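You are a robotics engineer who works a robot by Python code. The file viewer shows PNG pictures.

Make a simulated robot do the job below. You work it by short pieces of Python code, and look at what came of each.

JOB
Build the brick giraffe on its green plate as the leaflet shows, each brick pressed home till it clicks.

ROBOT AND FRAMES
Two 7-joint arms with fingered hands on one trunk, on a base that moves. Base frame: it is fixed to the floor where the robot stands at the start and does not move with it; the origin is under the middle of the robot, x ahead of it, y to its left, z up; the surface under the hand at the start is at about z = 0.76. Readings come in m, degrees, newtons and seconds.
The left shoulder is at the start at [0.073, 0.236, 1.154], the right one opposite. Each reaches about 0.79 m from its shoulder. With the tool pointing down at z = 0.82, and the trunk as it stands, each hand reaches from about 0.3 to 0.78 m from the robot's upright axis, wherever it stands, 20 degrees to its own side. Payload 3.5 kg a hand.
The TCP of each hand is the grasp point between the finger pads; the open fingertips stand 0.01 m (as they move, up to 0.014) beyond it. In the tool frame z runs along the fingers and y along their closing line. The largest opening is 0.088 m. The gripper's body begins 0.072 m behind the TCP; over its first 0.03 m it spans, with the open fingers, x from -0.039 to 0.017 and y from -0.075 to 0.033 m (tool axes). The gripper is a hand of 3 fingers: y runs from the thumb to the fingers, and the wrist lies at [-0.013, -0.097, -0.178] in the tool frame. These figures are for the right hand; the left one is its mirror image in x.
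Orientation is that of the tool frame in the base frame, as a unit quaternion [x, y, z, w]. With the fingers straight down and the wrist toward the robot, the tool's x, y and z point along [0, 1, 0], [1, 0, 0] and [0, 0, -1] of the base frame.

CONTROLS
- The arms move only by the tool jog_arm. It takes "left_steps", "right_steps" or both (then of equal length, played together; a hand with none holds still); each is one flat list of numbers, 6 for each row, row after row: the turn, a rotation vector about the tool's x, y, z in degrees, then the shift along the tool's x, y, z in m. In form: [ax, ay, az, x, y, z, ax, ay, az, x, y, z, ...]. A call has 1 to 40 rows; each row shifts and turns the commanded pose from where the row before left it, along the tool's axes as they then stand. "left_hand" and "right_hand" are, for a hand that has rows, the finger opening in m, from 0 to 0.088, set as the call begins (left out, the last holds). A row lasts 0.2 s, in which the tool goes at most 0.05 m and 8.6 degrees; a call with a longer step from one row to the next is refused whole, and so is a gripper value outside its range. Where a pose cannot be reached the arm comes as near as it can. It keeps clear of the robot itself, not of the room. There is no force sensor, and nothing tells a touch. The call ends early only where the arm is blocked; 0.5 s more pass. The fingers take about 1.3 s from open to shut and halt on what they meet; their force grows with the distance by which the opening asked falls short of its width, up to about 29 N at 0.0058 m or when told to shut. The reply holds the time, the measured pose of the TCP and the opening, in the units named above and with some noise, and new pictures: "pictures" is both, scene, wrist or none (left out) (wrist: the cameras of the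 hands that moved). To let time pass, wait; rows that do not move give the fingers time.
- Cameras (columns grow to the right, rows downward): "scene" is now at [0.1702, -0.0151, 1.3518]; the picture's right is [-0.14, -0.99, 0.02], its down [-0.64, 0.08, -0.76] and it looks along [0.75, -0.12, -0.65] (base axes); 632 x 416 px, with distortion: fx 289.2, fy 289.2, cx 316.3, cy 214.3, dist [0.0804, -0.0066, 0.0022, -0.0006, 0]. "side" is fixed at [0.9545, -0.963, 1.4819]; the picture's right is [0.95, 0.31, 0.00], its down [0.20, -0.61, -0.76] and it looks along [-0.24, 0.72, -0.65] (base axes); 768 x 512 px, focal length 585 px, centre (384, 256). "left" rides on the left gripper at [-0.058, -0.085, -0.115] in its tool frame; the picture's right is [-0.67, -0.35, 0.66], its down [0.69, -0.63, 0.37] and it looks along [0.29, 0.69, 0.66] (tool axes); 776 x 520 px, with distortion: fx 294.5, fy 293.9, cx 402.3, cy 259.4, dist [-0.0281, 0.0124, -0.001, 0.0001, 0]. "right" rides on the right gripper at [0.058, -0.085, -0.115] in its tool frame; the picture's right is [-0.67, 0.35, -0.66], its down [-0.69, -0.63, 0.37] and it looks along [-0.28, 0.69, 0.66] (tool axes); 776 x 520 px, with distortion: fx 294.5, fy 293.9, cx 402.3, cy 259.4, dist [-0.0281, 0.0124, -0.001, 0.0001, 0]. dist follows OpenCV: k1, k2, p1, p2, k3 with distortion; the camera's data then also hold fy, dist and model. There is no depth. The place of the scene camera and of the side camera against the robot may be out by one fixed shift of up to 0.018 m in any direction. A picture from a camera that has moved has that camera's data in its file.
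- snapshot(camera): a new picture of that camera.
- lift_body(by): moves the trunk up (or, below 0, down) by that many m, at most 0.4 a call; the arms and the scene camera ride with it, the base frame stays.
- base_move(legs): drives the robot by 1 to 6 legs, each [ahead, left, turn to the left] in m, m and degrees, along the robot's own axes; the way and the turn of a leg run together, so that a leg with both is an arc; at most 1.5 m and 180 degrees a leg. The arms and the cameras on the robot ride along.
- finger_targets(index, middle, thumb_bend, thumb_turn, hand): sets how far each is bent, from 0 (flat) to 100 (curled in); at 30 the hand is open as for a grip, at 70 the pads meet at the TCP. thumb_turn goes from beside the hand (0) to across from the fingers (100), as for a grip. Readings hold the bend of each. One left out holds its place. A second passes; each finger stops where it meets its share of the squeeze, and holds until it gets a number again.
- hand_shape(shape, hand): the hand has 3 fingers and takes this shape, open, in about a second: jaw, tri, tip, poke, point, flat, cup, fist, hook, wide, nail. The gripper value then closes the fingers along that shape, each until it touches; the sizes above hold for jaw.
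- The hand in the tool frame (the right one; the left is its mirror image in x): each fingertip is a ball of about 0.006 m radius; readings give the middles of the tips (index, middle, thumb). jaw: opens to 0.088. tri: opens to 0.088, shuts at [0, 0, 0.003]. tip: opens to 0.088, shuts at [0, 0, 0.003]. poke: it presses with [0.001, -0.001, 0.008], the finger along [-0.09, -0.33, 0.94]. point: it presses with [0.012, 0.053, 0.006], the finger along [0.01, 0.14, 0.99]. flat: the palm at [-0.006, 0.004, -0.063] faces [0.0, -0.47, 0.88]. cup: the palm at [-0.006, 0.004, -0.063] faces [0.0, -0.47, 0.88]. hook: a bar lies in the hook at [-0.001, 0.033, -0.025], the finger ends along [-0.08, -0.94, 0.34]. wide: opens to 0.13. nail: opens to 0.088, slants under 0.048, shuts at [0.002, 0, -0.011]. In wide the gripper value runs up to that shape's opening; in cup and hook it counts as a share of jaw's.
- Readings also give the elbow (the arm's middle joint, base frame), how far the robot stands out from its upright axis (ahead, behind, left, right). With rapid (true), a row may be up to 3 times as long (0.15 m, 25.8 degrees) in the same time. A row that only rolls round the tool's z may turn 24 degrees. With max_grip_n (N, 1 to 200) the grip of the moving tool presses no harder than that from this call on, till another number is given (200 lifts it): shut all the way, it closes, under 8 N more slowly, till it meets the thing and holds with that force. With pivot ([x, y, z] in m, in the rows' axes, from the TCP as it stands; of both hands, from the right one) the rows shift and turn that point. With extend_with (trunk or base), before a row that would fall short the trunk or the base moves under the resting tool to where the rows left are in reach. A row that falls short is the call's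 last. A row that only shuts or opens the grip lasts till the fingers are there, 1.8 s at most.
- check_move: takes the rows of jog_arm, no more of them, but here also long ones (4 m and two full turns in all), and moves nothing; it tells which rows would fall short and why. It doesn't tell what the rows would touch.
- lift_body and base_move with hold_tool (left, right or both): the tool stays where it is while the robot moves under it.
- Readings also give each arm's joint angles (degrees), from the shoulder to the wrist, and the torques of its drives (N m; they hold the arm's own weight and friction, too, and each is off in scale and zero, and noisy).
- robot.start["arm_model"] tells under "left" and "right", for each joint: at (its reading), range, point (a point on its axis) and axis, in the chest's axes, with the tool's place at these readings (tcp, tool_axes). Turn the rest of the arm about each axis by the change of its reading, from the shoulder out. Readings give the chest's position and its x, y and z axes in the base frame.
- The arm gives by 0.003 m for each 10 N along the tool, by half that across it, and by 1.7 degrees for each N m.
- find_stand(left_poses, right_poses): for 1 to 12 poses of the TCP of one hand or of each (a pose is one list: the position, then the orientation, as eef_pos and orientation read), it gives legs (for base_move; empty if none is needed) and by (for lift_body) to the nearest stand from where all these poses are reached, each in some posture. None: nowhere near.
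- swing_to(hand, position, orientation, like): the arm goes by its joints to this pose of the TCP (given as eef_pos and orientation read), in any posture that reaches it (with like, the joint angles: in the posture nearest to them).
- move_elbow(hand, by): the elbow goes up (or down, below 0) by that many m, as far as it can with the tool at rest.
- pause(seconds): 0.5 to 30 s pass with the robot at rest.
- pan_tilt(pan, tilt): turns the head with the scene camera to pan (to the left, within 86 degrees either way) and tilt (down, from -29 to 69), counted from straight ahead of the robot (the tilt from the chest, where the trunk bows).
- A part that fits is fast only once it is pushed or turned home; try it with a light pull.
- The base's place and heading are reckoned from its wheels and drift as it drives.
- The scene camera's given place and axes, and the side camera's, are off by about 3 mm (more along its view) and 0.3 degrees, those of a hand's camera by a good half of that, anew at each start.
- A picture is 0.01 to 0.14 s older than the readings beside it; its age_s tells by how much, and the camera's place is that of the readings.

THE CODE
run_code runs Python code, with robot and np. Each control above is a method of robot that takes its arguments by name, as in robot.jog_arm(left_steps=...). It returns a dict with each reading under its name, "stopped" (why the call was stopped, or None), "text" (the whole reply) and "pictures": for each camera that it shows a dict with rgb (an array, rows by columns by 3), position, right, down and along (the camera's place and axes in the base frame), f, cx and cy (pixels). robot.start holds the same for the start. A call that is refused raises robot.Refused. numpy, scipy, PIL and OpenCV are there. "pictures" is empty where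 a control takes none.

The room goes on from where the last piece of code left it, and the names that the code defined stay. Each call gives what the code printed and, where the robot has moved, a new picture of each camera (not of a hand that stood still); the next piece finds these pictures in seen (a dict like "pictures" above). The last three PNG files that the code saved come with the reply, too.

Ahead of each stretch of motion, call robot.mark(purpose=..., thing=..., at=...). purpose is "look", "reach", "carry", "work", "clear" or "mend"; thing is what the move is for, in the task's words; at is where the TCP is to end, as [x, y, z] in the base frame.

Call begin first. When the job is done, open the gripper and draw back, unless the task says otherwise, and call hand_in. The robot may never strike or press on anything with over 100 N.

Request:
begin()

```text
The code runs in /workdir/runs/start0.
clock: 0.0
left_eef_pos: [0.4987, 0.1843, 1.0371]
left_orientation: [0.707, 0.707, 0.0, 0.0]
left_grip_width: 0.0874
left_shape: jaw
left_bend: [30.0, 30.0, 30.0, 97.0]
left_fingertips: [[-0.0058, 0.0494, 0.0018], [0.0088, 0.0506, 0.0028], [-0.0001, -0.0506, 0.0015]]
left_joint angles: [73.2, 65.7, -45.5, 122.4, 96.1, -110.4, 103.3]
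left_joint torques: [12.27, 4.27, 4.29, -1.44, -0.27, 0.03, 0.17]
left_elbow: [0.2858, 0.4509, 1.1445]
right_eef_pos: [0.5226, -0.2572, 1.007]
right_orientation: [0.707, 0.708, 0.0, 0.0]
right_grip_width: 0.0876
right_shape: jaw
right_bend: [30.0, 30.0, 30.0, 97.0]
right_fingertips: [[0.0045, 0.0486, 0.0019], [-0.0091, 0.05, 0.0025], [0.0, -0.0502, 0.0013]]
right_joint angles: [82.7, 81.8, -68.5, 118.3, -137.1, 78.5, -138.9]
right_joint torques: [9.93, 4.74, 6.11, -1.17, -0.2, -0.2, -0.03]
right_elbow: [0.2353, -0.4856, 1.2014]
trunk travel left (down, up): [-0.225, 0.23]
robot x, y, heading: [-0.0026, 0.0003, 0.1]
stands out: [0.586, 0.23, 0.52, 0.556]
chest position: [0.0152, 0.0001, 1.1483]
chest axes: [[0.9897, 0.0, -0.1429], [0.0, 1.0, 0.0002], [0.1429, -0.0002, 0.9897]]
head pan, tilt: [-8.1, 32.2]
at 0 s; pictures: scene, right, left, side
```

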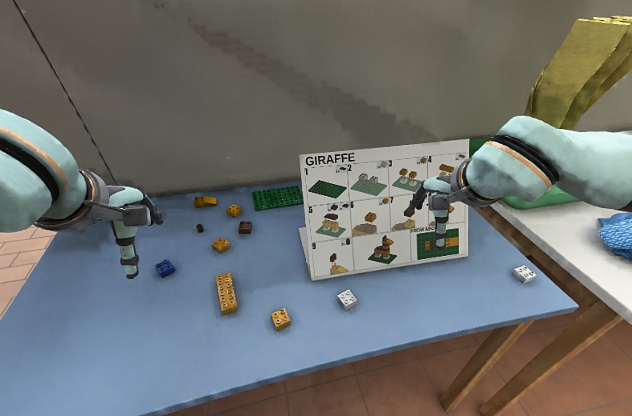

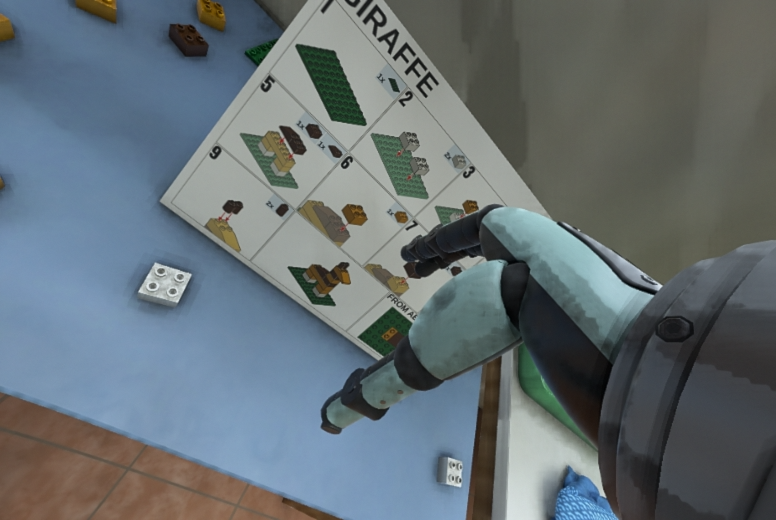

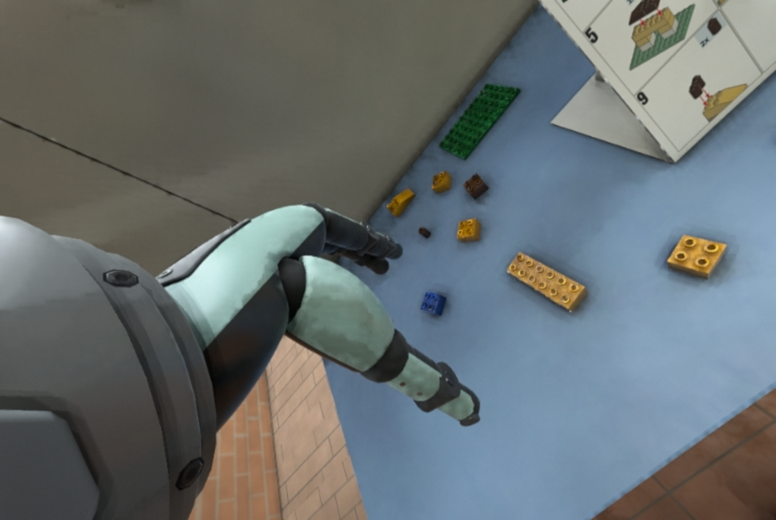

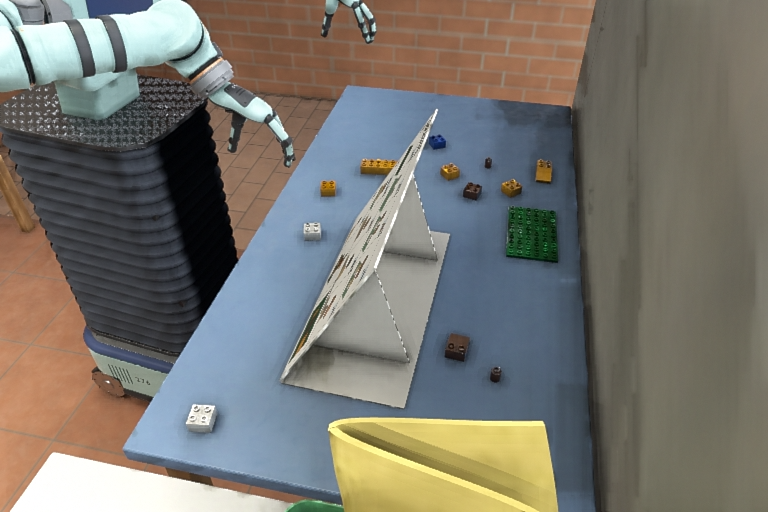

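```python
import cv2, os, pickle
from PIL import Image
print(os.getcwd())
st=robot.start
print(st.keys())
P=st['pictures']
for k,v in P.items():
    print(k,{a:(b if a!='rgb' else b.shape) for a,b in v.items()})
print(st['arm_model'])
def crop(pic,x0,y0,x1,y1,s,name,interp=cv2.INTER_CUBIC):
    im=pic['rgb'] if isinstance(pic,dict) else pic
    c=im[y0:y1,x0:x1]
    c=cv2.resize(c,None,fx=s,fy=s,interpolation=interp)
    Image.fromarray(c).save(name)
crop(P['scene'],295,130,480,290,6,'a.png')
crop(P['right'],150,0,560,370,3,'b.png')
crop(P['left'],370,60,740,330,3,'c.png')
```

```text
/workdir/runs/start0
dict_keys(['stopped', 'text', 'clock', 'left_eef_pos', 'left_orientation', 'left_grip_width', 'left_shape', 'left_bend', 'left_fingertips', 'left_joint angles', 'left_joint torques', 'left_elbow', 'right_eef_pos', 'right_orientation', 'right_grip_width', 'right_shape', 'right_bend', 'right_fingertips', 'right_joint angles', 'right_joint torques', 'right_elbow', 'trunk travel left (down, up)', 'robot x, y, heading', 'stands out', 'chest position', 'chest axes', 'head pan, tilt', 'pictures', 'arm_model'])
scene {'position': array([ 0.1702, -0.0151,  1.3518]), 'right': array([-0.1393, -0.99  ,  0.0199]), 'down': array([-0.6435,  0.0753, -0.7617]), 'along': array([ 0.7526, -0.1189, -0.6476]), 'f': 289.2, 'cx': 316.3, 'cy': 214.3, 'fy': 289.2, 'dist': array([ 0.0804, -0.0066,  0.0022, -0.0006,  0.    ]), 'model': 'radial', 'age_s': 0.101, 'rgb': (416, 632, 3)}
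right {'position': array([ 0.4374, -0.1967,  1.122 ]), 'right': array([ 0.3486, -0.6702,  0.6553]), 'down': array([-0.6301, -0.6851, -0.3655]), 'along': array([ 0.6939, -0.2854, -0.6611]), 'f': 294.5, 'cx': 402.3, 'cy': 259.4, 'fy': 293.9, 'dist': array([-0.0281,  0.0124, -0.001 ,  0.0001,  0.    ]), 'model': 'radial', 'age_s': 0.129, 'rgb': (520, 776, 3)}
left {'position': array([0.4136, 0.1257, 1.1516]), 'right': array([-0.3494, -0.6702, -0.6548]), 'down': array([-0.6306,  0.6851, -0.3647]), 'along': array([ 0.6929,  0.2855, -0.6621]), 'f': 294.5, 'cx': 402.3, 'cy': 259.4, 'fy': 293.9, 'dist': array([-0.0281,  0.0124, -0.001 ,  0.0001,  0.    ]), 'model': 'radial', 'age_s': 0.12, 'rgb': (520, 776, 3)}
side {'position': array([ 0.9545, -0.963 ,  1.4819]), 'right': array([0.9498, 0.3128, 0.    ]), 'down': array([ 0.2023, -0.6145, -0.7625]), 'along': array([-0.2385,  0.7243, -0.647 ]), 'f': 585.0, 'cx': 384.0, 'cy': 256.0, 'age_s': 0.124, 'rgb': (512, 768, 3)}
{'left': {'at': [73.19, 65.67, -45.49, 122.44, 96.08, -110.36, 103.3], 'range': [[-66.0, 170.0], [-23.0, 147.0], [-147.0, 147.0], [2.0, 144.0], [-164.0, 164.0], [-164.0, 164.0], [-172.0, 172.0]], 'point': [[0.0362, 0.1733, 0.0008], [0.0552, 0.2365, 0.0143], [0.1125, 0.3062, 0.018], [0.2668, 0.4515, 0.0367], [0.3172, 0.3764, 0.0687], [0.368, 0.1968, 0.123], [0.4071, 0.1968, 0.0843]], 'axis': [[0.0009, -0.9554, -0.2953], [0.2862, -0.2827, 0.9155], [-0.6344, -0.7719, -0.04], [0.2992, -0.1976, -0.9335], [-0.2612, 0.924, -0.2793], [-0.9483, 0.1983, -0.2477], [-0.7111, -0.0001, 0.7031]], 'slides': [False, False, False, False, False, False, False], 'tcp': [0.4896, 0.1841, -0.0389], 'tool_axes': [[-0.0007, 1.0, -0.0006], [0.9895, 0.0008, 0.1448], [0.1448, -0.0005, -0.9895]]}, 'right': {'at': [82.72, 81.78, -68.54, 118.32, -137.13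, 78.51, -138.87], 'range': [[-66.0, 170.0], [-23.0, 147.0], [-147.0, 147.0], [2.0, 144.0], [-164.0, 164.0], [-164.0, 164.0], [-172.0, 172.0]], 'point': [[0.0362, -0.1727, 0.0009], [0.0559, -0.235, 0.0175], [0.0943, -0.3144, 0.0371], [0.2092, -0.4865, 0.0865], [0.2845, -0.4276, 0.0948], [0.3959, -0.2683, 0.097], [0.435, -0.2683, 0.0583]], 'axis': [[-0.001, -0.9553, 0.2957], [-0.1238, -0.2934, -0.948], [0.4249, -0.879, 0.2165], [-0.2128, 0.1355, 0.9677], [0.573, 0.8195, 0.0113], [-0.0446, 0.652, -0.7569], [0.7114, -0.0001, -0.7028]], 'slides': [False, False, False, False, False, False, False], 'tcp': [0.5175, -0.2556, -0.0649], 'tool_axes': [[-0.0001, 1.0, -0.0003], [0.9894, 0.0001, 0.1451], [0.1451, -0.0003, -0.9894]]}}
at 0 s; pictures: a.png, b.png, c.png
```

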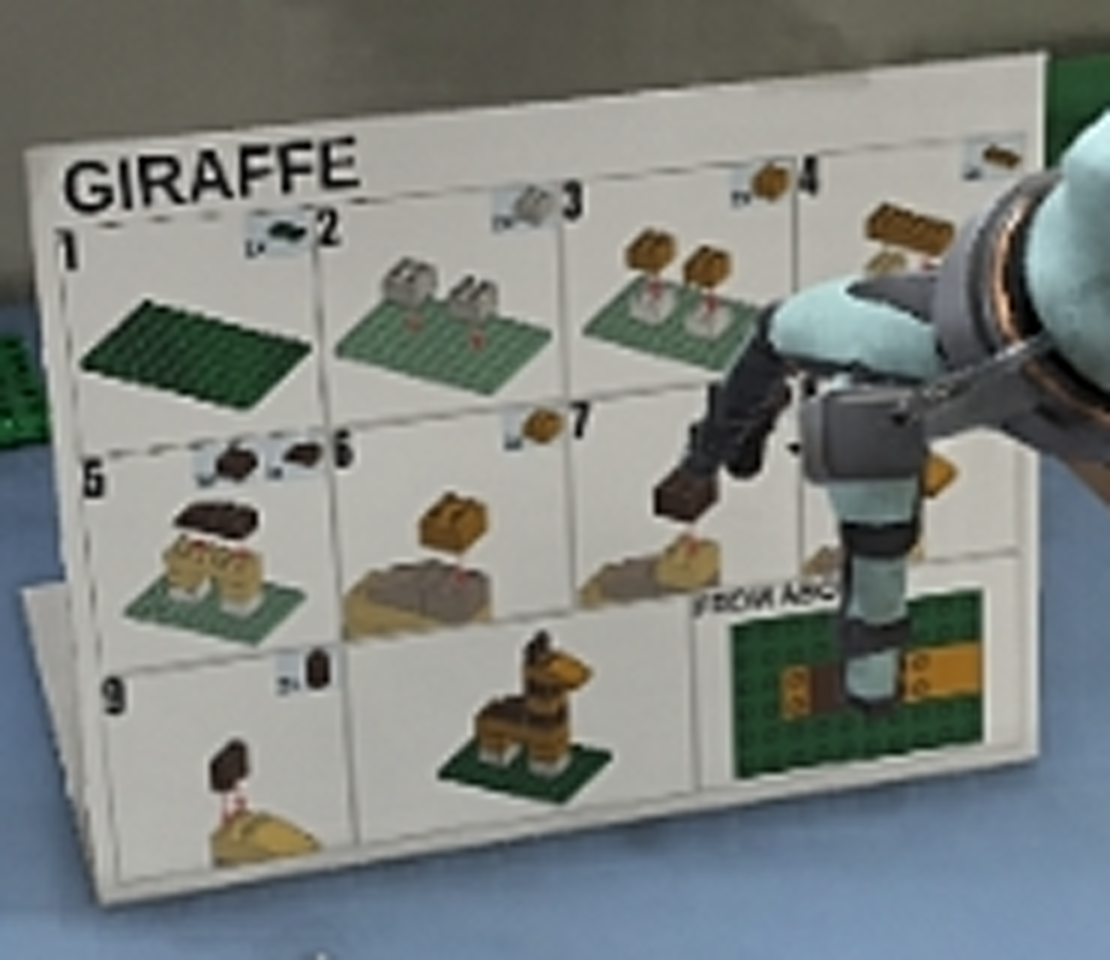

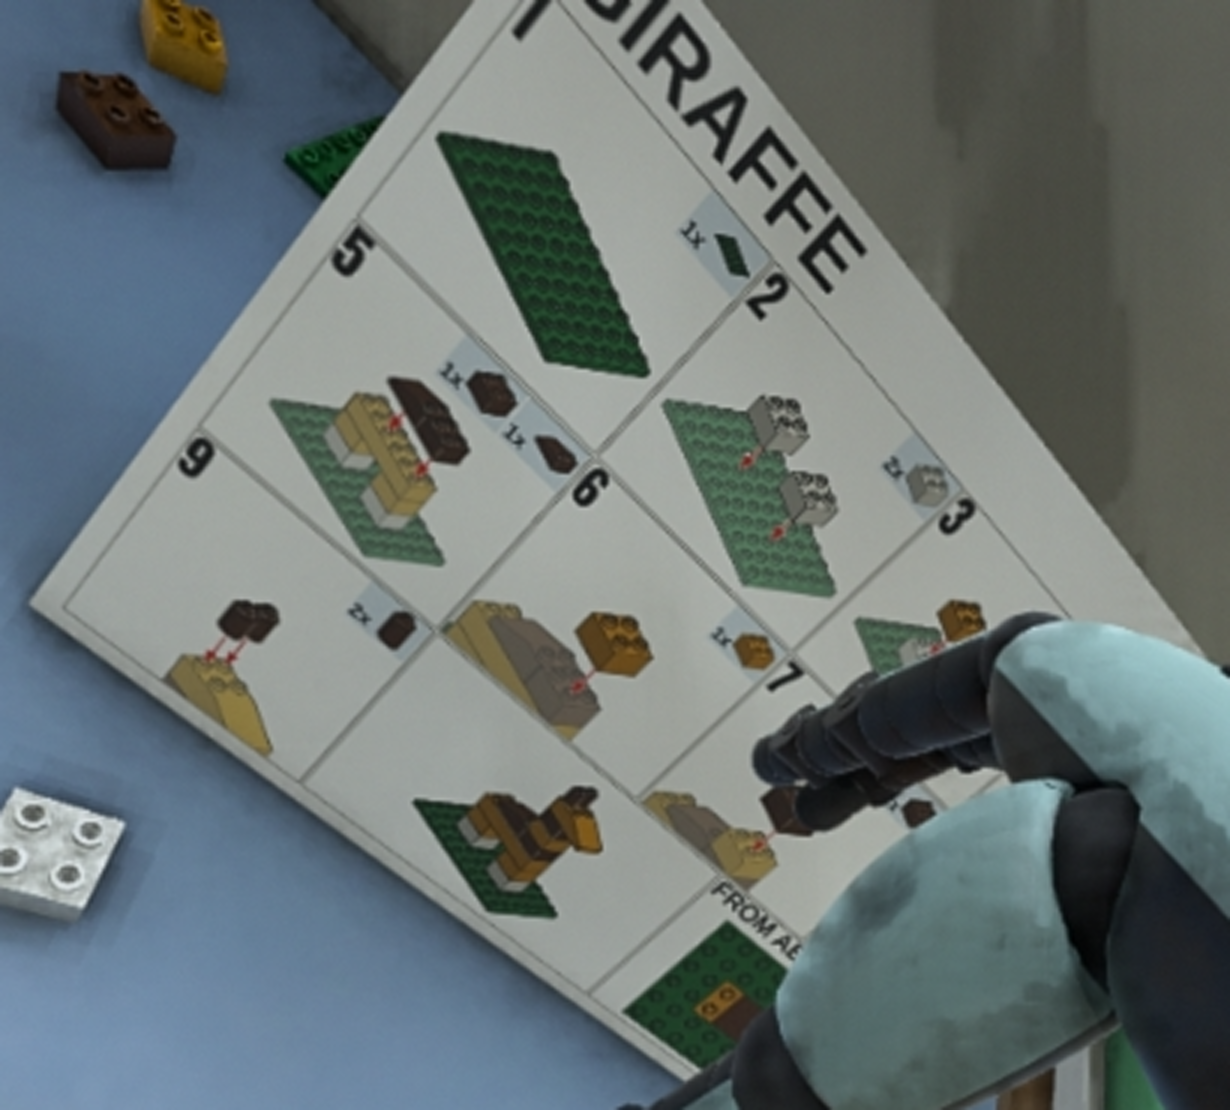

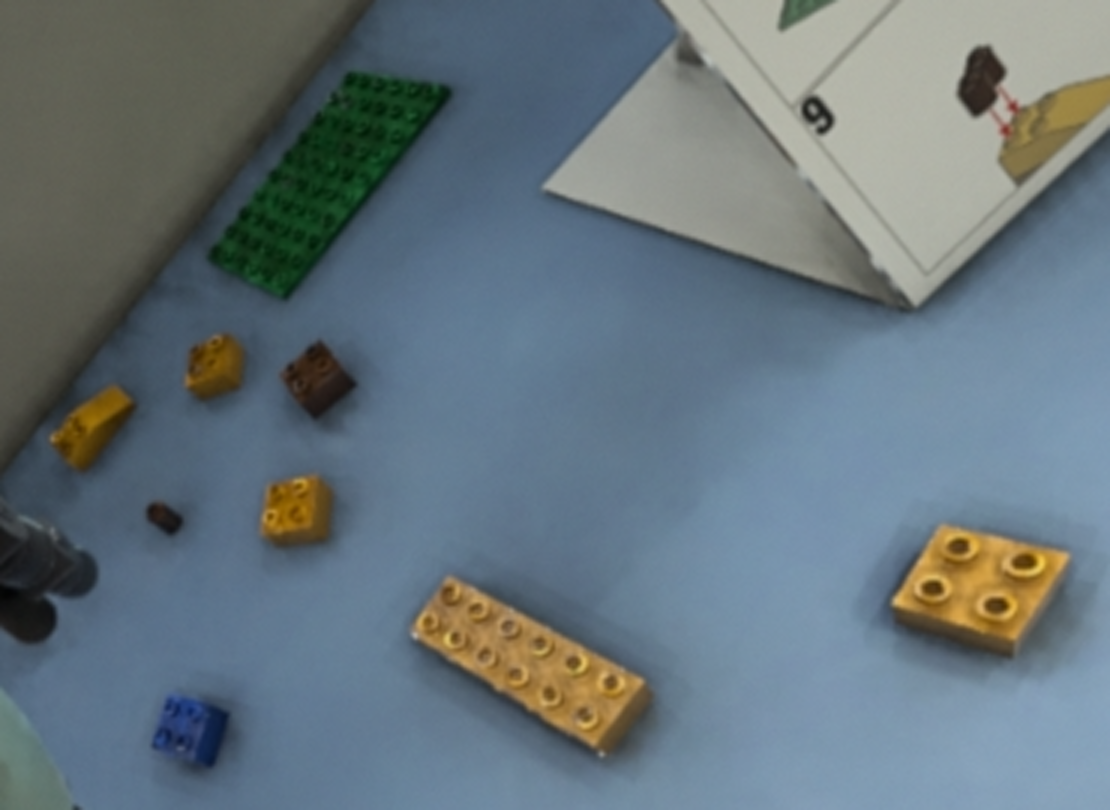

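```python
crop(P['side'],340,110,590,290,5,'a.png')
crop(P['side'],170,290,540,450,3,'b.png')
crop(P['scene'],140,175,370,345,5,'c.png')
def ray(pic,uv):
    uv=np.atleast_2d(np.array(uv,float))
    K=np.array([[pic['f'],0,pic['cx']],[0,pic.get('fy',pic['f']),pic['cy']],[0,0,1]])
    d=np.array(pic.get('dist',np.zeros(5)),float)
    n=cv2.undistortPointsIter(uv.reshape(-1,1,2),K,d,None,None,(cv2.TERM_CRITERIA_COUNT|cv2.TERM_CRITERIA_EPS,50,1e-10)).reshape(-1,2)
    R=np.array([pic['right'],pic['down'],pic['along']])
    r=np.c_[n,np.ones(len(n))]@R
    return r/np.linalg.norm(r,axis=1)[:,None]
def onz(pic,uv,z):
    r=ray(pic,uv);p=np.array(pic['position'])
    t=(z-p[2])/r[:,2]
    o=p+r*t[:,None]
    return o[0] if len(o)==1 else o
def proj(pic,X):
    X=np.atleast_2d(np.array(X,float))
    R=np.array([pic['right'],pic['down'],pic['along']])
    c=(X-np.array(pic['position']))@R.T
    x=c[:,0]/c[:,2];y=c[:,1]/c[:,2]
    d=np.array(pic.get('dist',np.zeros(5)),float)
    r2=x*x+y*y
    k=1+d[0]*r2+d[1]*r2*r2+d[4]*r2**3
    xd=x*k+2*d[2]*x*y+d[3]*(r2+2*x*x); yd=y*k+d[2]*(r2+2*y*y)+2*d[3]*x*y
    o=np.c_[pic['f']*xd+pic['cx'],pic.get('fy',pic['f'])*yd+pic['cy']]
    return o[0] if len(o)==1 else o
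def tri(obs):
    A=np.zeros((3,3));b=np.zeros(3)
    for pic,uv in obs:
        r=ray(pic,uv)[0];M=np.eye(3)-np.outer(r,r);A+=M;b+=M@np.array(pic['position'])
    X=np.linalg.solve(A,b)
    return X,[np.round(proj(pic,X)-np.array(uv),1) for pic,uv in obs]
np.set_printoptions(precision=4,suppress=True,linewidth=160)
print('white1',tri([(P['scene'],(346.5,297)),(P['right'],(166,281)),(P['side'],(312,228))]))
print('white2',tri([(P['scene'],(525,272)),(P['right'],(454,471)),(P['side'],(202,414))]))
print('y1',tri([(P['scene'],(280.5,316.5)),(P['left'],(697,254)),(P['side'],(328,185))]))
print('y6',tri([(P['scene'],(226,291)),(P['left'],(544,279))]))
print('y2',tri([(P['scene'],(220.5,243)),(P['left'],(466,229)),(P['side'],(450,169))]))
print('y3',tri([(P['scene'],(233,208)),(P['left'],(439,180)),(P['side'],(512,185))]))
print('br',tri([(P['scene'],(245,225)),(P['left'],(473,183)),(P['side'],(472,188))]))
print('horn1',tri([(P['scene'],(200,228)),(P['left'],(424,232)),(P['side'],(488,162))]))
print('head',tri([(P['scene'],(205,200)),(P['left'],(400,202)),(P['side'],(544,170))]))
print('blue',tri([(P['scene'],(164,266)),(P['left'],(431,302)),(P['side'],(437,140))]))
print('slope',onz(P['side'],(457,345),0.775),'horn2',onz(P['side'],(496,374),0.77))
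print('plate',onz(P['side'],[(508,207),(557,210),(558,261),(505,256)],0.765))
print('stand',onz(P['side'],[(281,382),(405,407),(450,233)],0.76))
print('table',onz(P['side'],[(124,451),(347,86),(571,106),(594,480)],0.76))
```

```text
white1 (array([ 0.5367, -0.1436,  0.7846]), [array([-1.5, -0. ]), array([3.2, 3.7]), array([ 0.2, -0.8])])
white2 (array([ 0.5607, -0.5856,  0.7814]), [array([-3.7,  0.3]), array([3.7, 3.5]), array([-0.5,  0.7])])
y1 (array([0.5098, 0.0069, 0.7816]), [array([-2.1,  0.2]), array([ 6.3, -2.4]), array([0.8, 0.5])])
y6 (array([0.6001, 0.1272, 0.7655]), [array([-0.6,  0.6]), array([ 0.1, -1.3])])
y2 (array([0.7436, 0.1551, 0.7816]), [array([-1.5,  0.7]), array([ 1.8, -1.9]), array([ 0.6, -0.2])])
y3 (array([0.8858, 0.1322, 0.7828]), [array([-0.8,  1.1]), array([ 0.3, -1.9]), array([ 0.5, -0.3])])
br (array([0.8066, 0.094 , 0.7827]), [array([-1.2,  0.5]), array([ 1.9, -1.6]), array([ 0.8, -0.3])])
horn1 (array([0.8173, 0.2187, 0.7763]), [array([-1.1,  0.3]), array([ 0.8, -1.2]), array([0.1, 0.1])])
head (array([0.9437, 0.2236, 0.7767]), [array([-1.1,  1.2]), array([-0.1, -2.2]), array([0.1, 0.1])])
blue (array([0.6829, 0.276 , 0.7812]), [array([-0.3,  0.5]), array([ 0.9, -0.4]), array([ 0.6, -0.6])])
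slope [ 0.8719 -0.3424  0.775 ] horn2 [ 0.9404 -0.3761  0.77  ]
plate [[ 0.888   0.0722  0.765 ]
 [ 0.9868  0.0935  0.765 ]
 [ 1.0047 -0.0722  0.765 ]
 [ 0.9079 -0.0888  0.765 ]]
stand [[ 0.6322 -0.4852  0.76  ]
 [ 0.8243 -0.4694  0.76  ]
 [ 0.7915 -0.046   0.76  ]]
table [[ 0.4793 -0.6582  0.76  ]
 [ 0.3481  0.5355  0.76  ]
 [ 0.9757  0.6069  0.76  ]
 [ 1.0928 -0.5007  0.76  ]]
at 0 s; pictures: a.png, b.png, c.png
```

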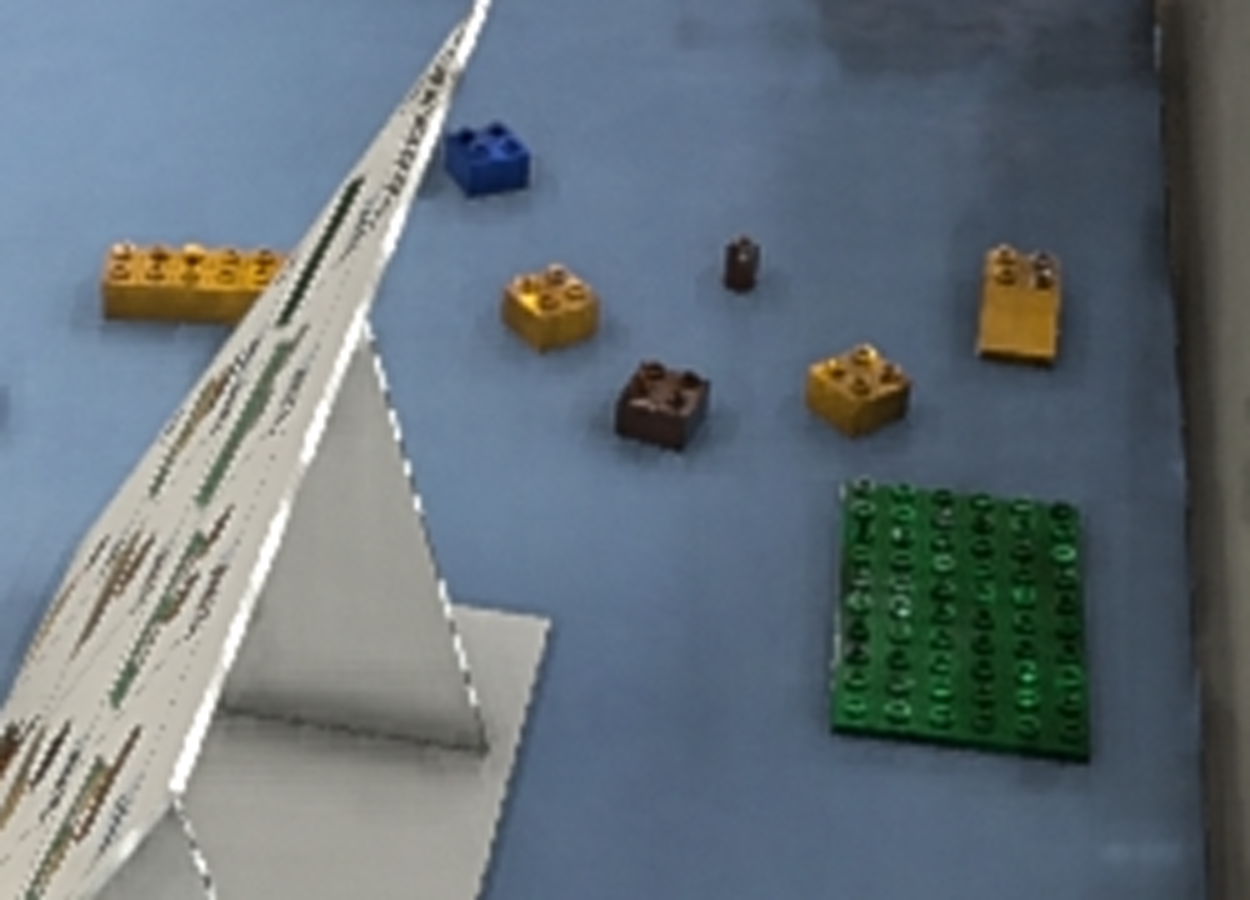

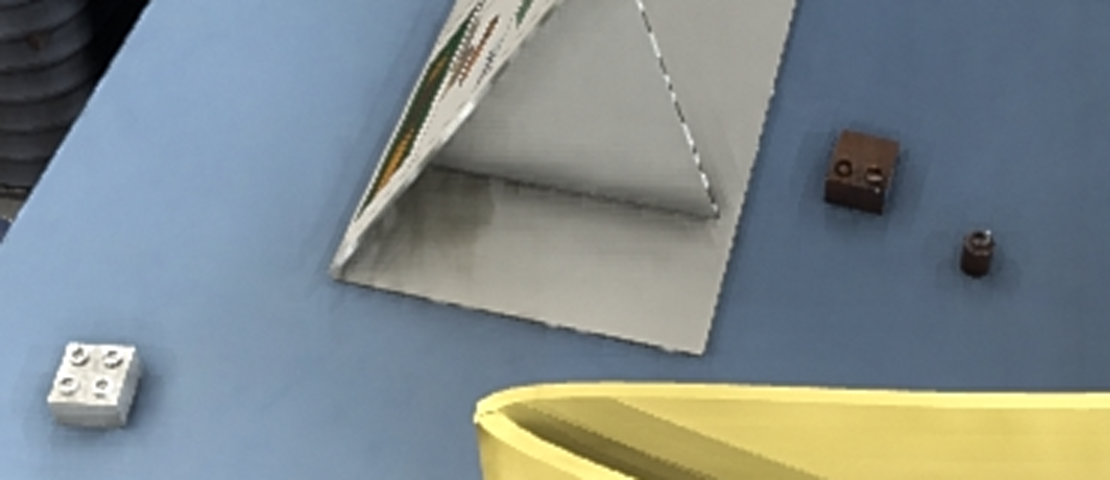

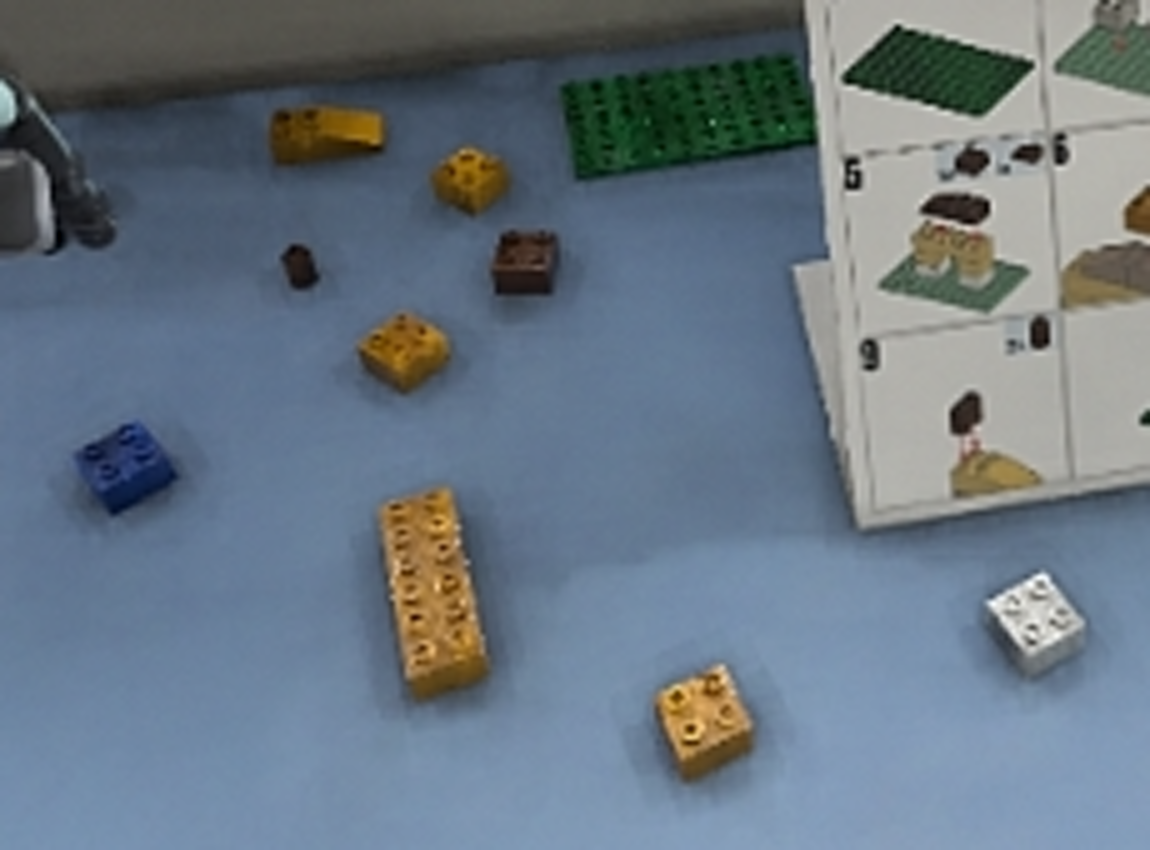

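```python
print('leaf TL',tri([(P['scene'],(299,154.7)),(P['side'],(437,110))]))
print('leaf TR',tri([(P['scene'],(469.5,138.7)),(P['side'],(375,269))]))
print('leaf BL',tri([(P['scene'],(311.7,281)),(P['right'],(160,201)),(P['left'],(675,162.5))]))
print('leaf BR',tri([(P['scene'],(468,256)),(P['side'],(281,381))]))
print('foot BL',tri([(P['scene'],(298.3,228.3)),(P['side'],(450,234)),(P['left'],(551,122.5))]))
print('plate c1',tri([(P['scene'],(255,211)),(P['side'],(508.5,207)),(P['left'],(465.5,159))]))
print('plate c2',tri([(P['scene'],(252,192)),(P['side'],(557,211)),(P['left'],(439.5,146))]))
print('plate c3',tri([(P['side'],(558,261)),(P['left'],(486,84))]))
print('plate c4',tri([(P['side'],(506.5,256)),(P['left'],(521,90))]))
print('base floor pts',onz(P['side'],[(150,398),(107,390)],0.0))
crop(P['side'],0,0,330,430,3,'a.png')
crop(P['scene'],440,0,632,330,4,'b.png')
crop(P['right'],420,300,700,520,4,'c.png')
q=[0.7071,0.7071,0,0]
for p in ([0.947,0,0.78],[0.947,0,0.9],[0.87,-0.34,0.78]):
    try:
        r=robot.find_stand(right_poses=[p+q]);print(p,{k:v for k,v in r.items() if k!='pictures'})
        r=robot.find_stand(left_poses=[p+q]);print(p,r['text'])
    except Exception as e: print(e)
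print([m for m in dir(robot) if not m.startswith('_')])
```

```text
leaf TL (array([ 0.7536, -0.0646,  1.0297]), [array([0.2, 0.3]), array([ 0.2, -0.3])])
leaf TR (array([ 0.7849, -0.486 ,  1.0315]), [array([-0.6, -0.5]), array([-1.3,  0.8])])
leaf BL (array([ 0.6052, -0.0702,  0.7637]), [array([-2.6, -0. ]), array([3.2, 2. ]), array([ 4.2, -2. ])])
leaf BR (array([ 0.6338, -0.4937,  0.7714]), [array([-1.4, -0.8]), array([-2.3,  0.8])])
foot BL (array([ 0.7945, -0.0564,  0.7648]), [array([-1.5,  0.3]), array([0.4, 0.4]), array([ 2.3, -2.5])])
plate c1 (array([0.8891, 0.0696, 0.7659]), [array([-1.1,  0.2]), array([-0.1,  0.5]), array([ 0.8, -1.4])])
plate c2 (array([0.9865, 0.0816, 0.7681]), [array([-1.2,  0.6]), array([-0.5,  1. ]), array([-0.2, -2.1])])
plate c3 (array([ 1.0059, -0.07  ,  0.7654]), [array([ 0.8, -0.7]), array([1. , 0.2])])
plate c4 (array([ 0.9109, -0.0839,  0.7625]), [array([ 0.3, -0.2]), array([0.4, 0.1])])
base floor pts [[-0.0594 -0.1615  0.    ]
 [-0.2032 -0.1777  0.    ]]
[0.947, 0, 0.78] {'stopped': None, 'text': 'legs: [[0.3, 0.075, 0.0]]\nby: -0.1', 'legs': [[0.3, 0.075, 0.0]], 'by': -0.1}
[0.947, 0, 0.78] legs: [[0.3, -0.075, 0.0]]
by: -0.1
[0.947, 0, 0.9] {'stopped': None, 'text': 'legs: [[0.3, 0.075, 0.0]]\nby: -0.1', 'legs': [[0.3, 0.075, 0.0]], 'by': -0.1}
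[0.947, 0, 0.9] legs: [[0.3, -0.075, 0.0]]
by: -0.1
[0.87, -0.34, 0.78] {'stopped': None, 'text': 'legs: [[0.15, 0.0, 0.0]]\nby: -0.2', 'legs': [[0.15, 0.0, 0.0]], 'by': -0.2}
[0.87, -0.34, 0.78] legs: [[0.3, -0.3, 0.0]]
by: -0.1
['Refused', 'start']
at 0 s; pictures: scene, side, a.png, b.png, c.png
```

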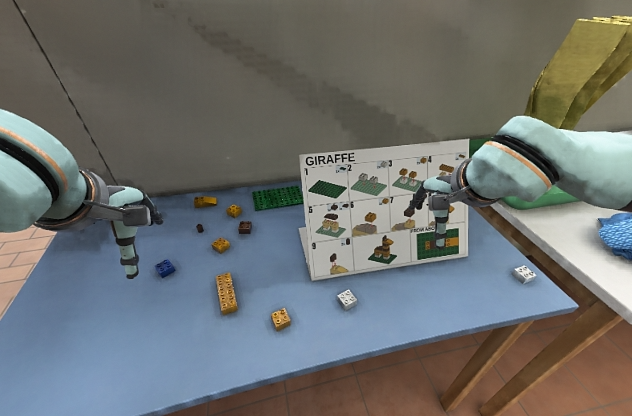

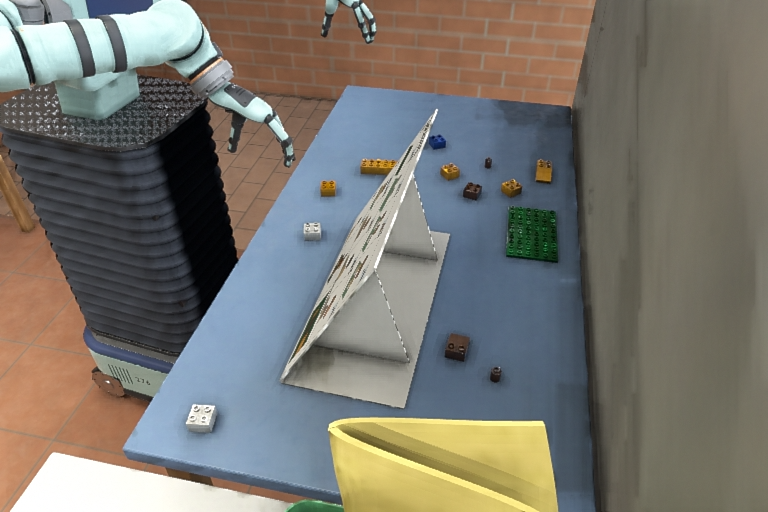

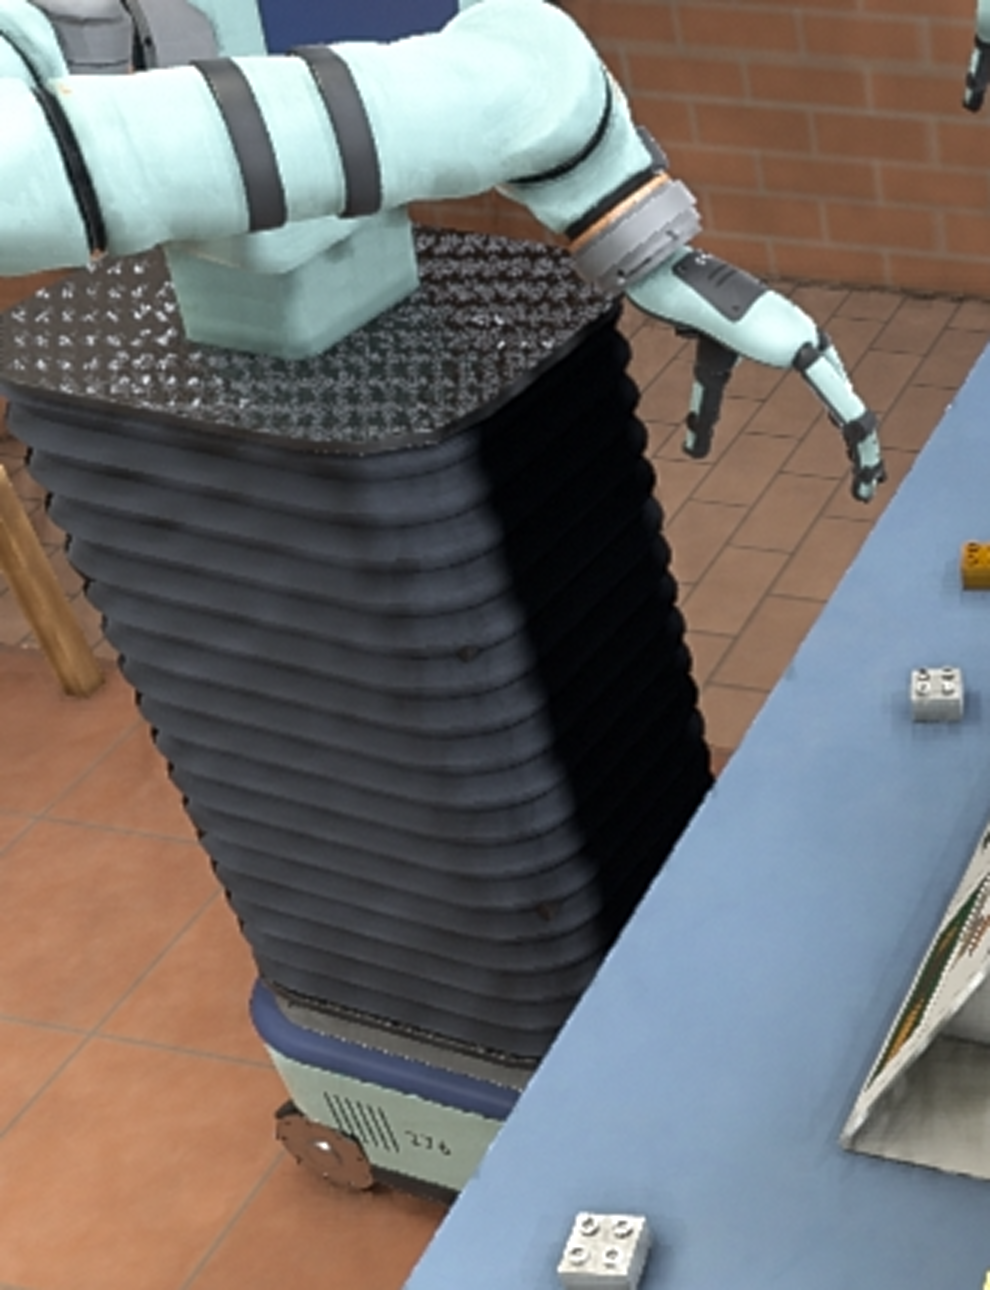

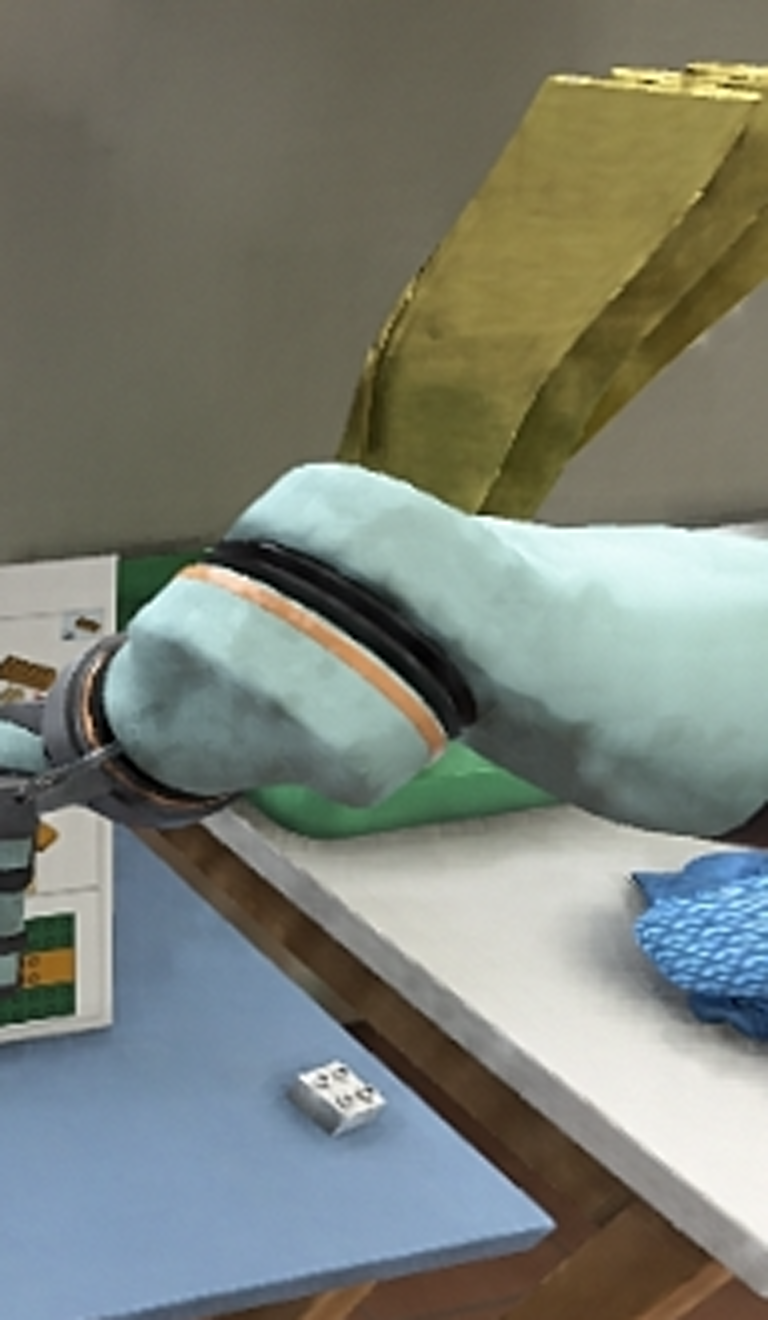

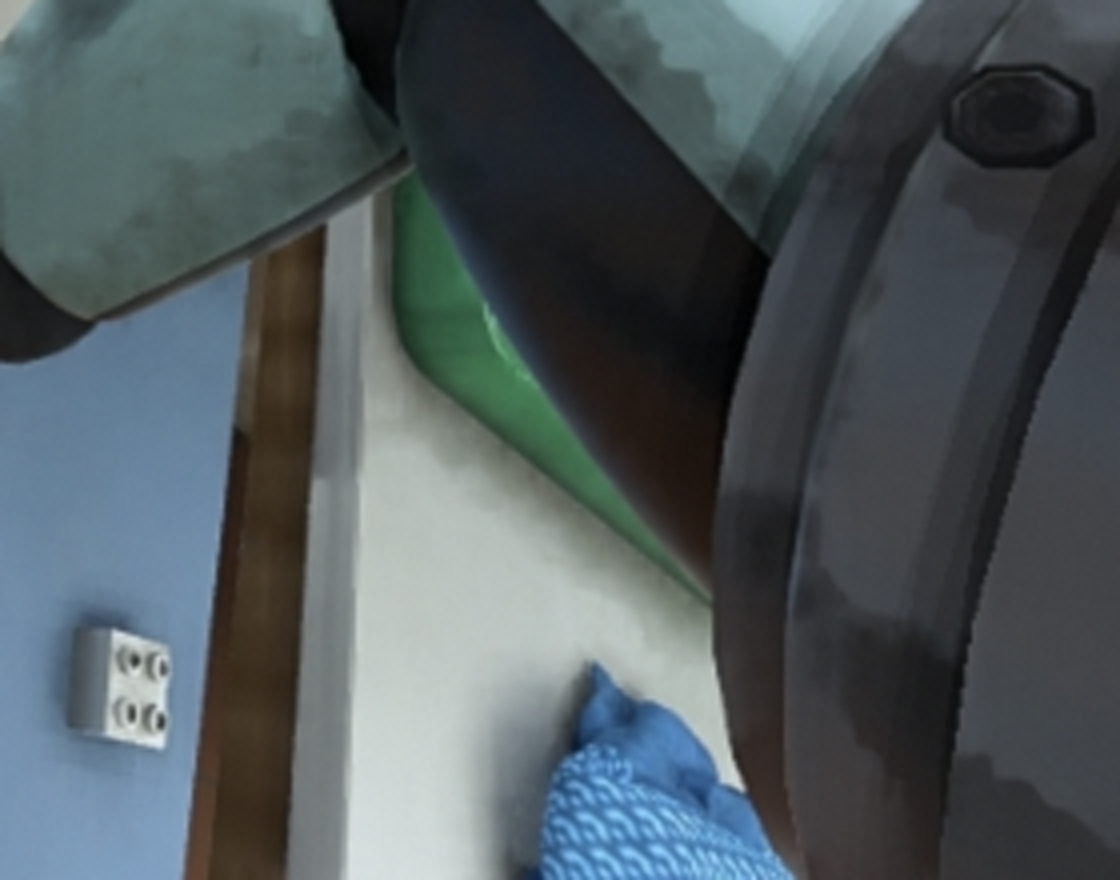

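```python
top=np.array([(0,385),(100,405),(230,435),(330,452),(400,448),(450,430),(520,380),(600,315),(622,295),(560,248),(480,232),(420,228),(150,258),(60,280),(0,315)])/3
for z in (0.8,0.85,0.9,0.95):
    print(z);print(onz(P['side'],top,z)[:,:2].T)
neck=np.array([(187,340),(290,358),(418,285)])/3
for z in (0.85,0.9): print(onz(P['side'],neck,z)[:,:2].T)
basep=np.array([(252,1000),(275,1050),(400,1090),(500,1118)])/3
for z in (0.2,0.25): print(onz(P['side'],basep,z)[:,:2].T)
print('leg behind',onz(P['side'],(28,230),0))
print('white table',onz(P['side'],[(52,454),(5,505),(290,497)],0.76), onz(P['side'],[(52,454),(5,505),(290,497)],0.80))
print('white table scene',onz(P['scene'],[(490,205),(632,320)],0.76),onz(P['scene'],[(490,205),(632,320)],0.8))
print('table edge scene',onz(P['scene'],[(578,306),(140,414),(400,345),(0,325),(55,235)],0.76))
print('wall scene',onz(P['scene'],[(160,196),(300,181)],0.76))
print('table edge left',onz(P['left'],[(776,390),(567,519)],0.76),'right',onz(P['right'],[(0,392),(330,519)],0.76))
print('leaf',tri([(P['scene'],(578,19)),(P['side'],(330,427))]))
print('leaf2',onz(P['side'],[(330,427),(544,422)],1.2))
print('legs',onz(P['scene'],[(446,408),(487,415)],0.0))
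```

```text
0.8
[[-0.3311 -0.2297 -0.0987 -0.0085  0.0385  0.0582  0.0633  0.0616  0.0589 -0.0477 -0.1388 -0.1979 -0.3912 -0.434  -0.4302]
 [-0.0364 -0.0377 -0.0446 -0.042  -0.0202  0.0153  0.1024  0.2253  0.2656  0.3339  0.3415  0.3316  0.1979  0.1352  0.0634]]
0.85
[[-0.2369 -0.1428 -0.0215  0.0622  0.1057  0.1239  0.1287  0.1271  0.1246  0.0258 -0.0586 -0.1134 -0.2926 -0.3322 -0.3287]
 [-0.1043 -0.1056 -0.1119 -0.1095 -0.0893 -0.0565  0.0243  0.1382  0.1755  0.2388  0.2458  0.2367  0.1128  0.0547 -0.0119]]
0.9
[[-0.1426 -0.056   0.0557  0.1328  0.1728  0.1897  0.194   0.1926  0.1902  0.0993  0.0215 -0.0289 -0.1939 -0.2304 -0.2271]
 [-0.1723 -0.1734 -0.1792 -0.1771 -0.1585 -0.1282 -0.0538  0.0511  0.0854  0.1437  0.1502  0.1417  0.0277 -0.0258 -0.0872]]
0.95
[[-0.0483  0.0308  0.1329  0.2034  0.24    0.2554  0.2594  0.258   0.2559  0.1728  0.1017  0.0556 -0.0952 -0.1286 -0.1256]
 [-0.2402 -0.2413 -0.2466 -0.2446 -0.2276 -0.1999 -0.1319 -0.0361 -0.0047  0.0486  0.0545  0.0468 -0.0574 -0.1064 -0.1624]]
[[-0.1558 -0.0594 -0.0449]
 [-0.0006 -0.0004  0.1393]]
[[-0.0679  0.0209  0.0341]
 [-0.0768 -0.0766  0.0521]]
[[-0.2435 -0.1793 -0.0366  0.0705]
 [-0.1356 -0.1813 -0.1851 -0.1841]]
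[[-0.1967 -0.1351  0.0021  0.105 ]
 [-0.1679 -0.2118 -0.2154 -0.2145]]
leg behind [-1.0407  0.3936  0.    ]
white table [[ 0.3889 -0.6928  0.76  ]
 [ 0.384  -0.7697  0.76  ]
 [ 0.7233 -0.6469  0.76  ]] [[ 0.4203 -0.7077  0.8   ]
 [ 0.4157 -0.7804  0.8   ]
 [ 0.7361 -0.6644  0.8   ]]
white table scene [[ 0.8396 -0.6935  0.76  ]
 [ 0.4358 -0.7473  0.76  ]] [[ 0.7943 -0.6477  0.8   ]
 [ 0.4179 -0.6979  0.8   ]]
table edge scene [[ 0.4759 -0.665   0.76  ]
 [ 0.3828  0.2407  0.76  ]
 [ 0.43   -0.2365  0.76  ]
 [ 0.5929  0.5576  0.76  ]
 [ 0.8564  0.5908  0.76  ]]
wall scene [[ 1.0101  0.3721  0.76  ]
 [ 1.0504 -0.0909  0.76  ]]
table edge left [[0.4044 0.0635 0.76  ]
 [0.3924 0.2753 0.76  ]] right [[ 0.4223 -0.129   0.76  ]
 [ 0.45   -0.4271  0.76  ]]
leaf (array([ 0.9052, -0.7796,  1.2318]), [array([20.9,  5.6]), array([ 74.1, -41.2])])
leaf2 [[ 0.868  -0.7958  1.2   ]
 [ 0.9802 -0.7555  1.2   ]]
legs [[ 0.5093 -0.6099  0.    ]
 [ 0.4725 -0.7563  0.    ]]
at 0 s; pictures: none, as the robot has not moved
```

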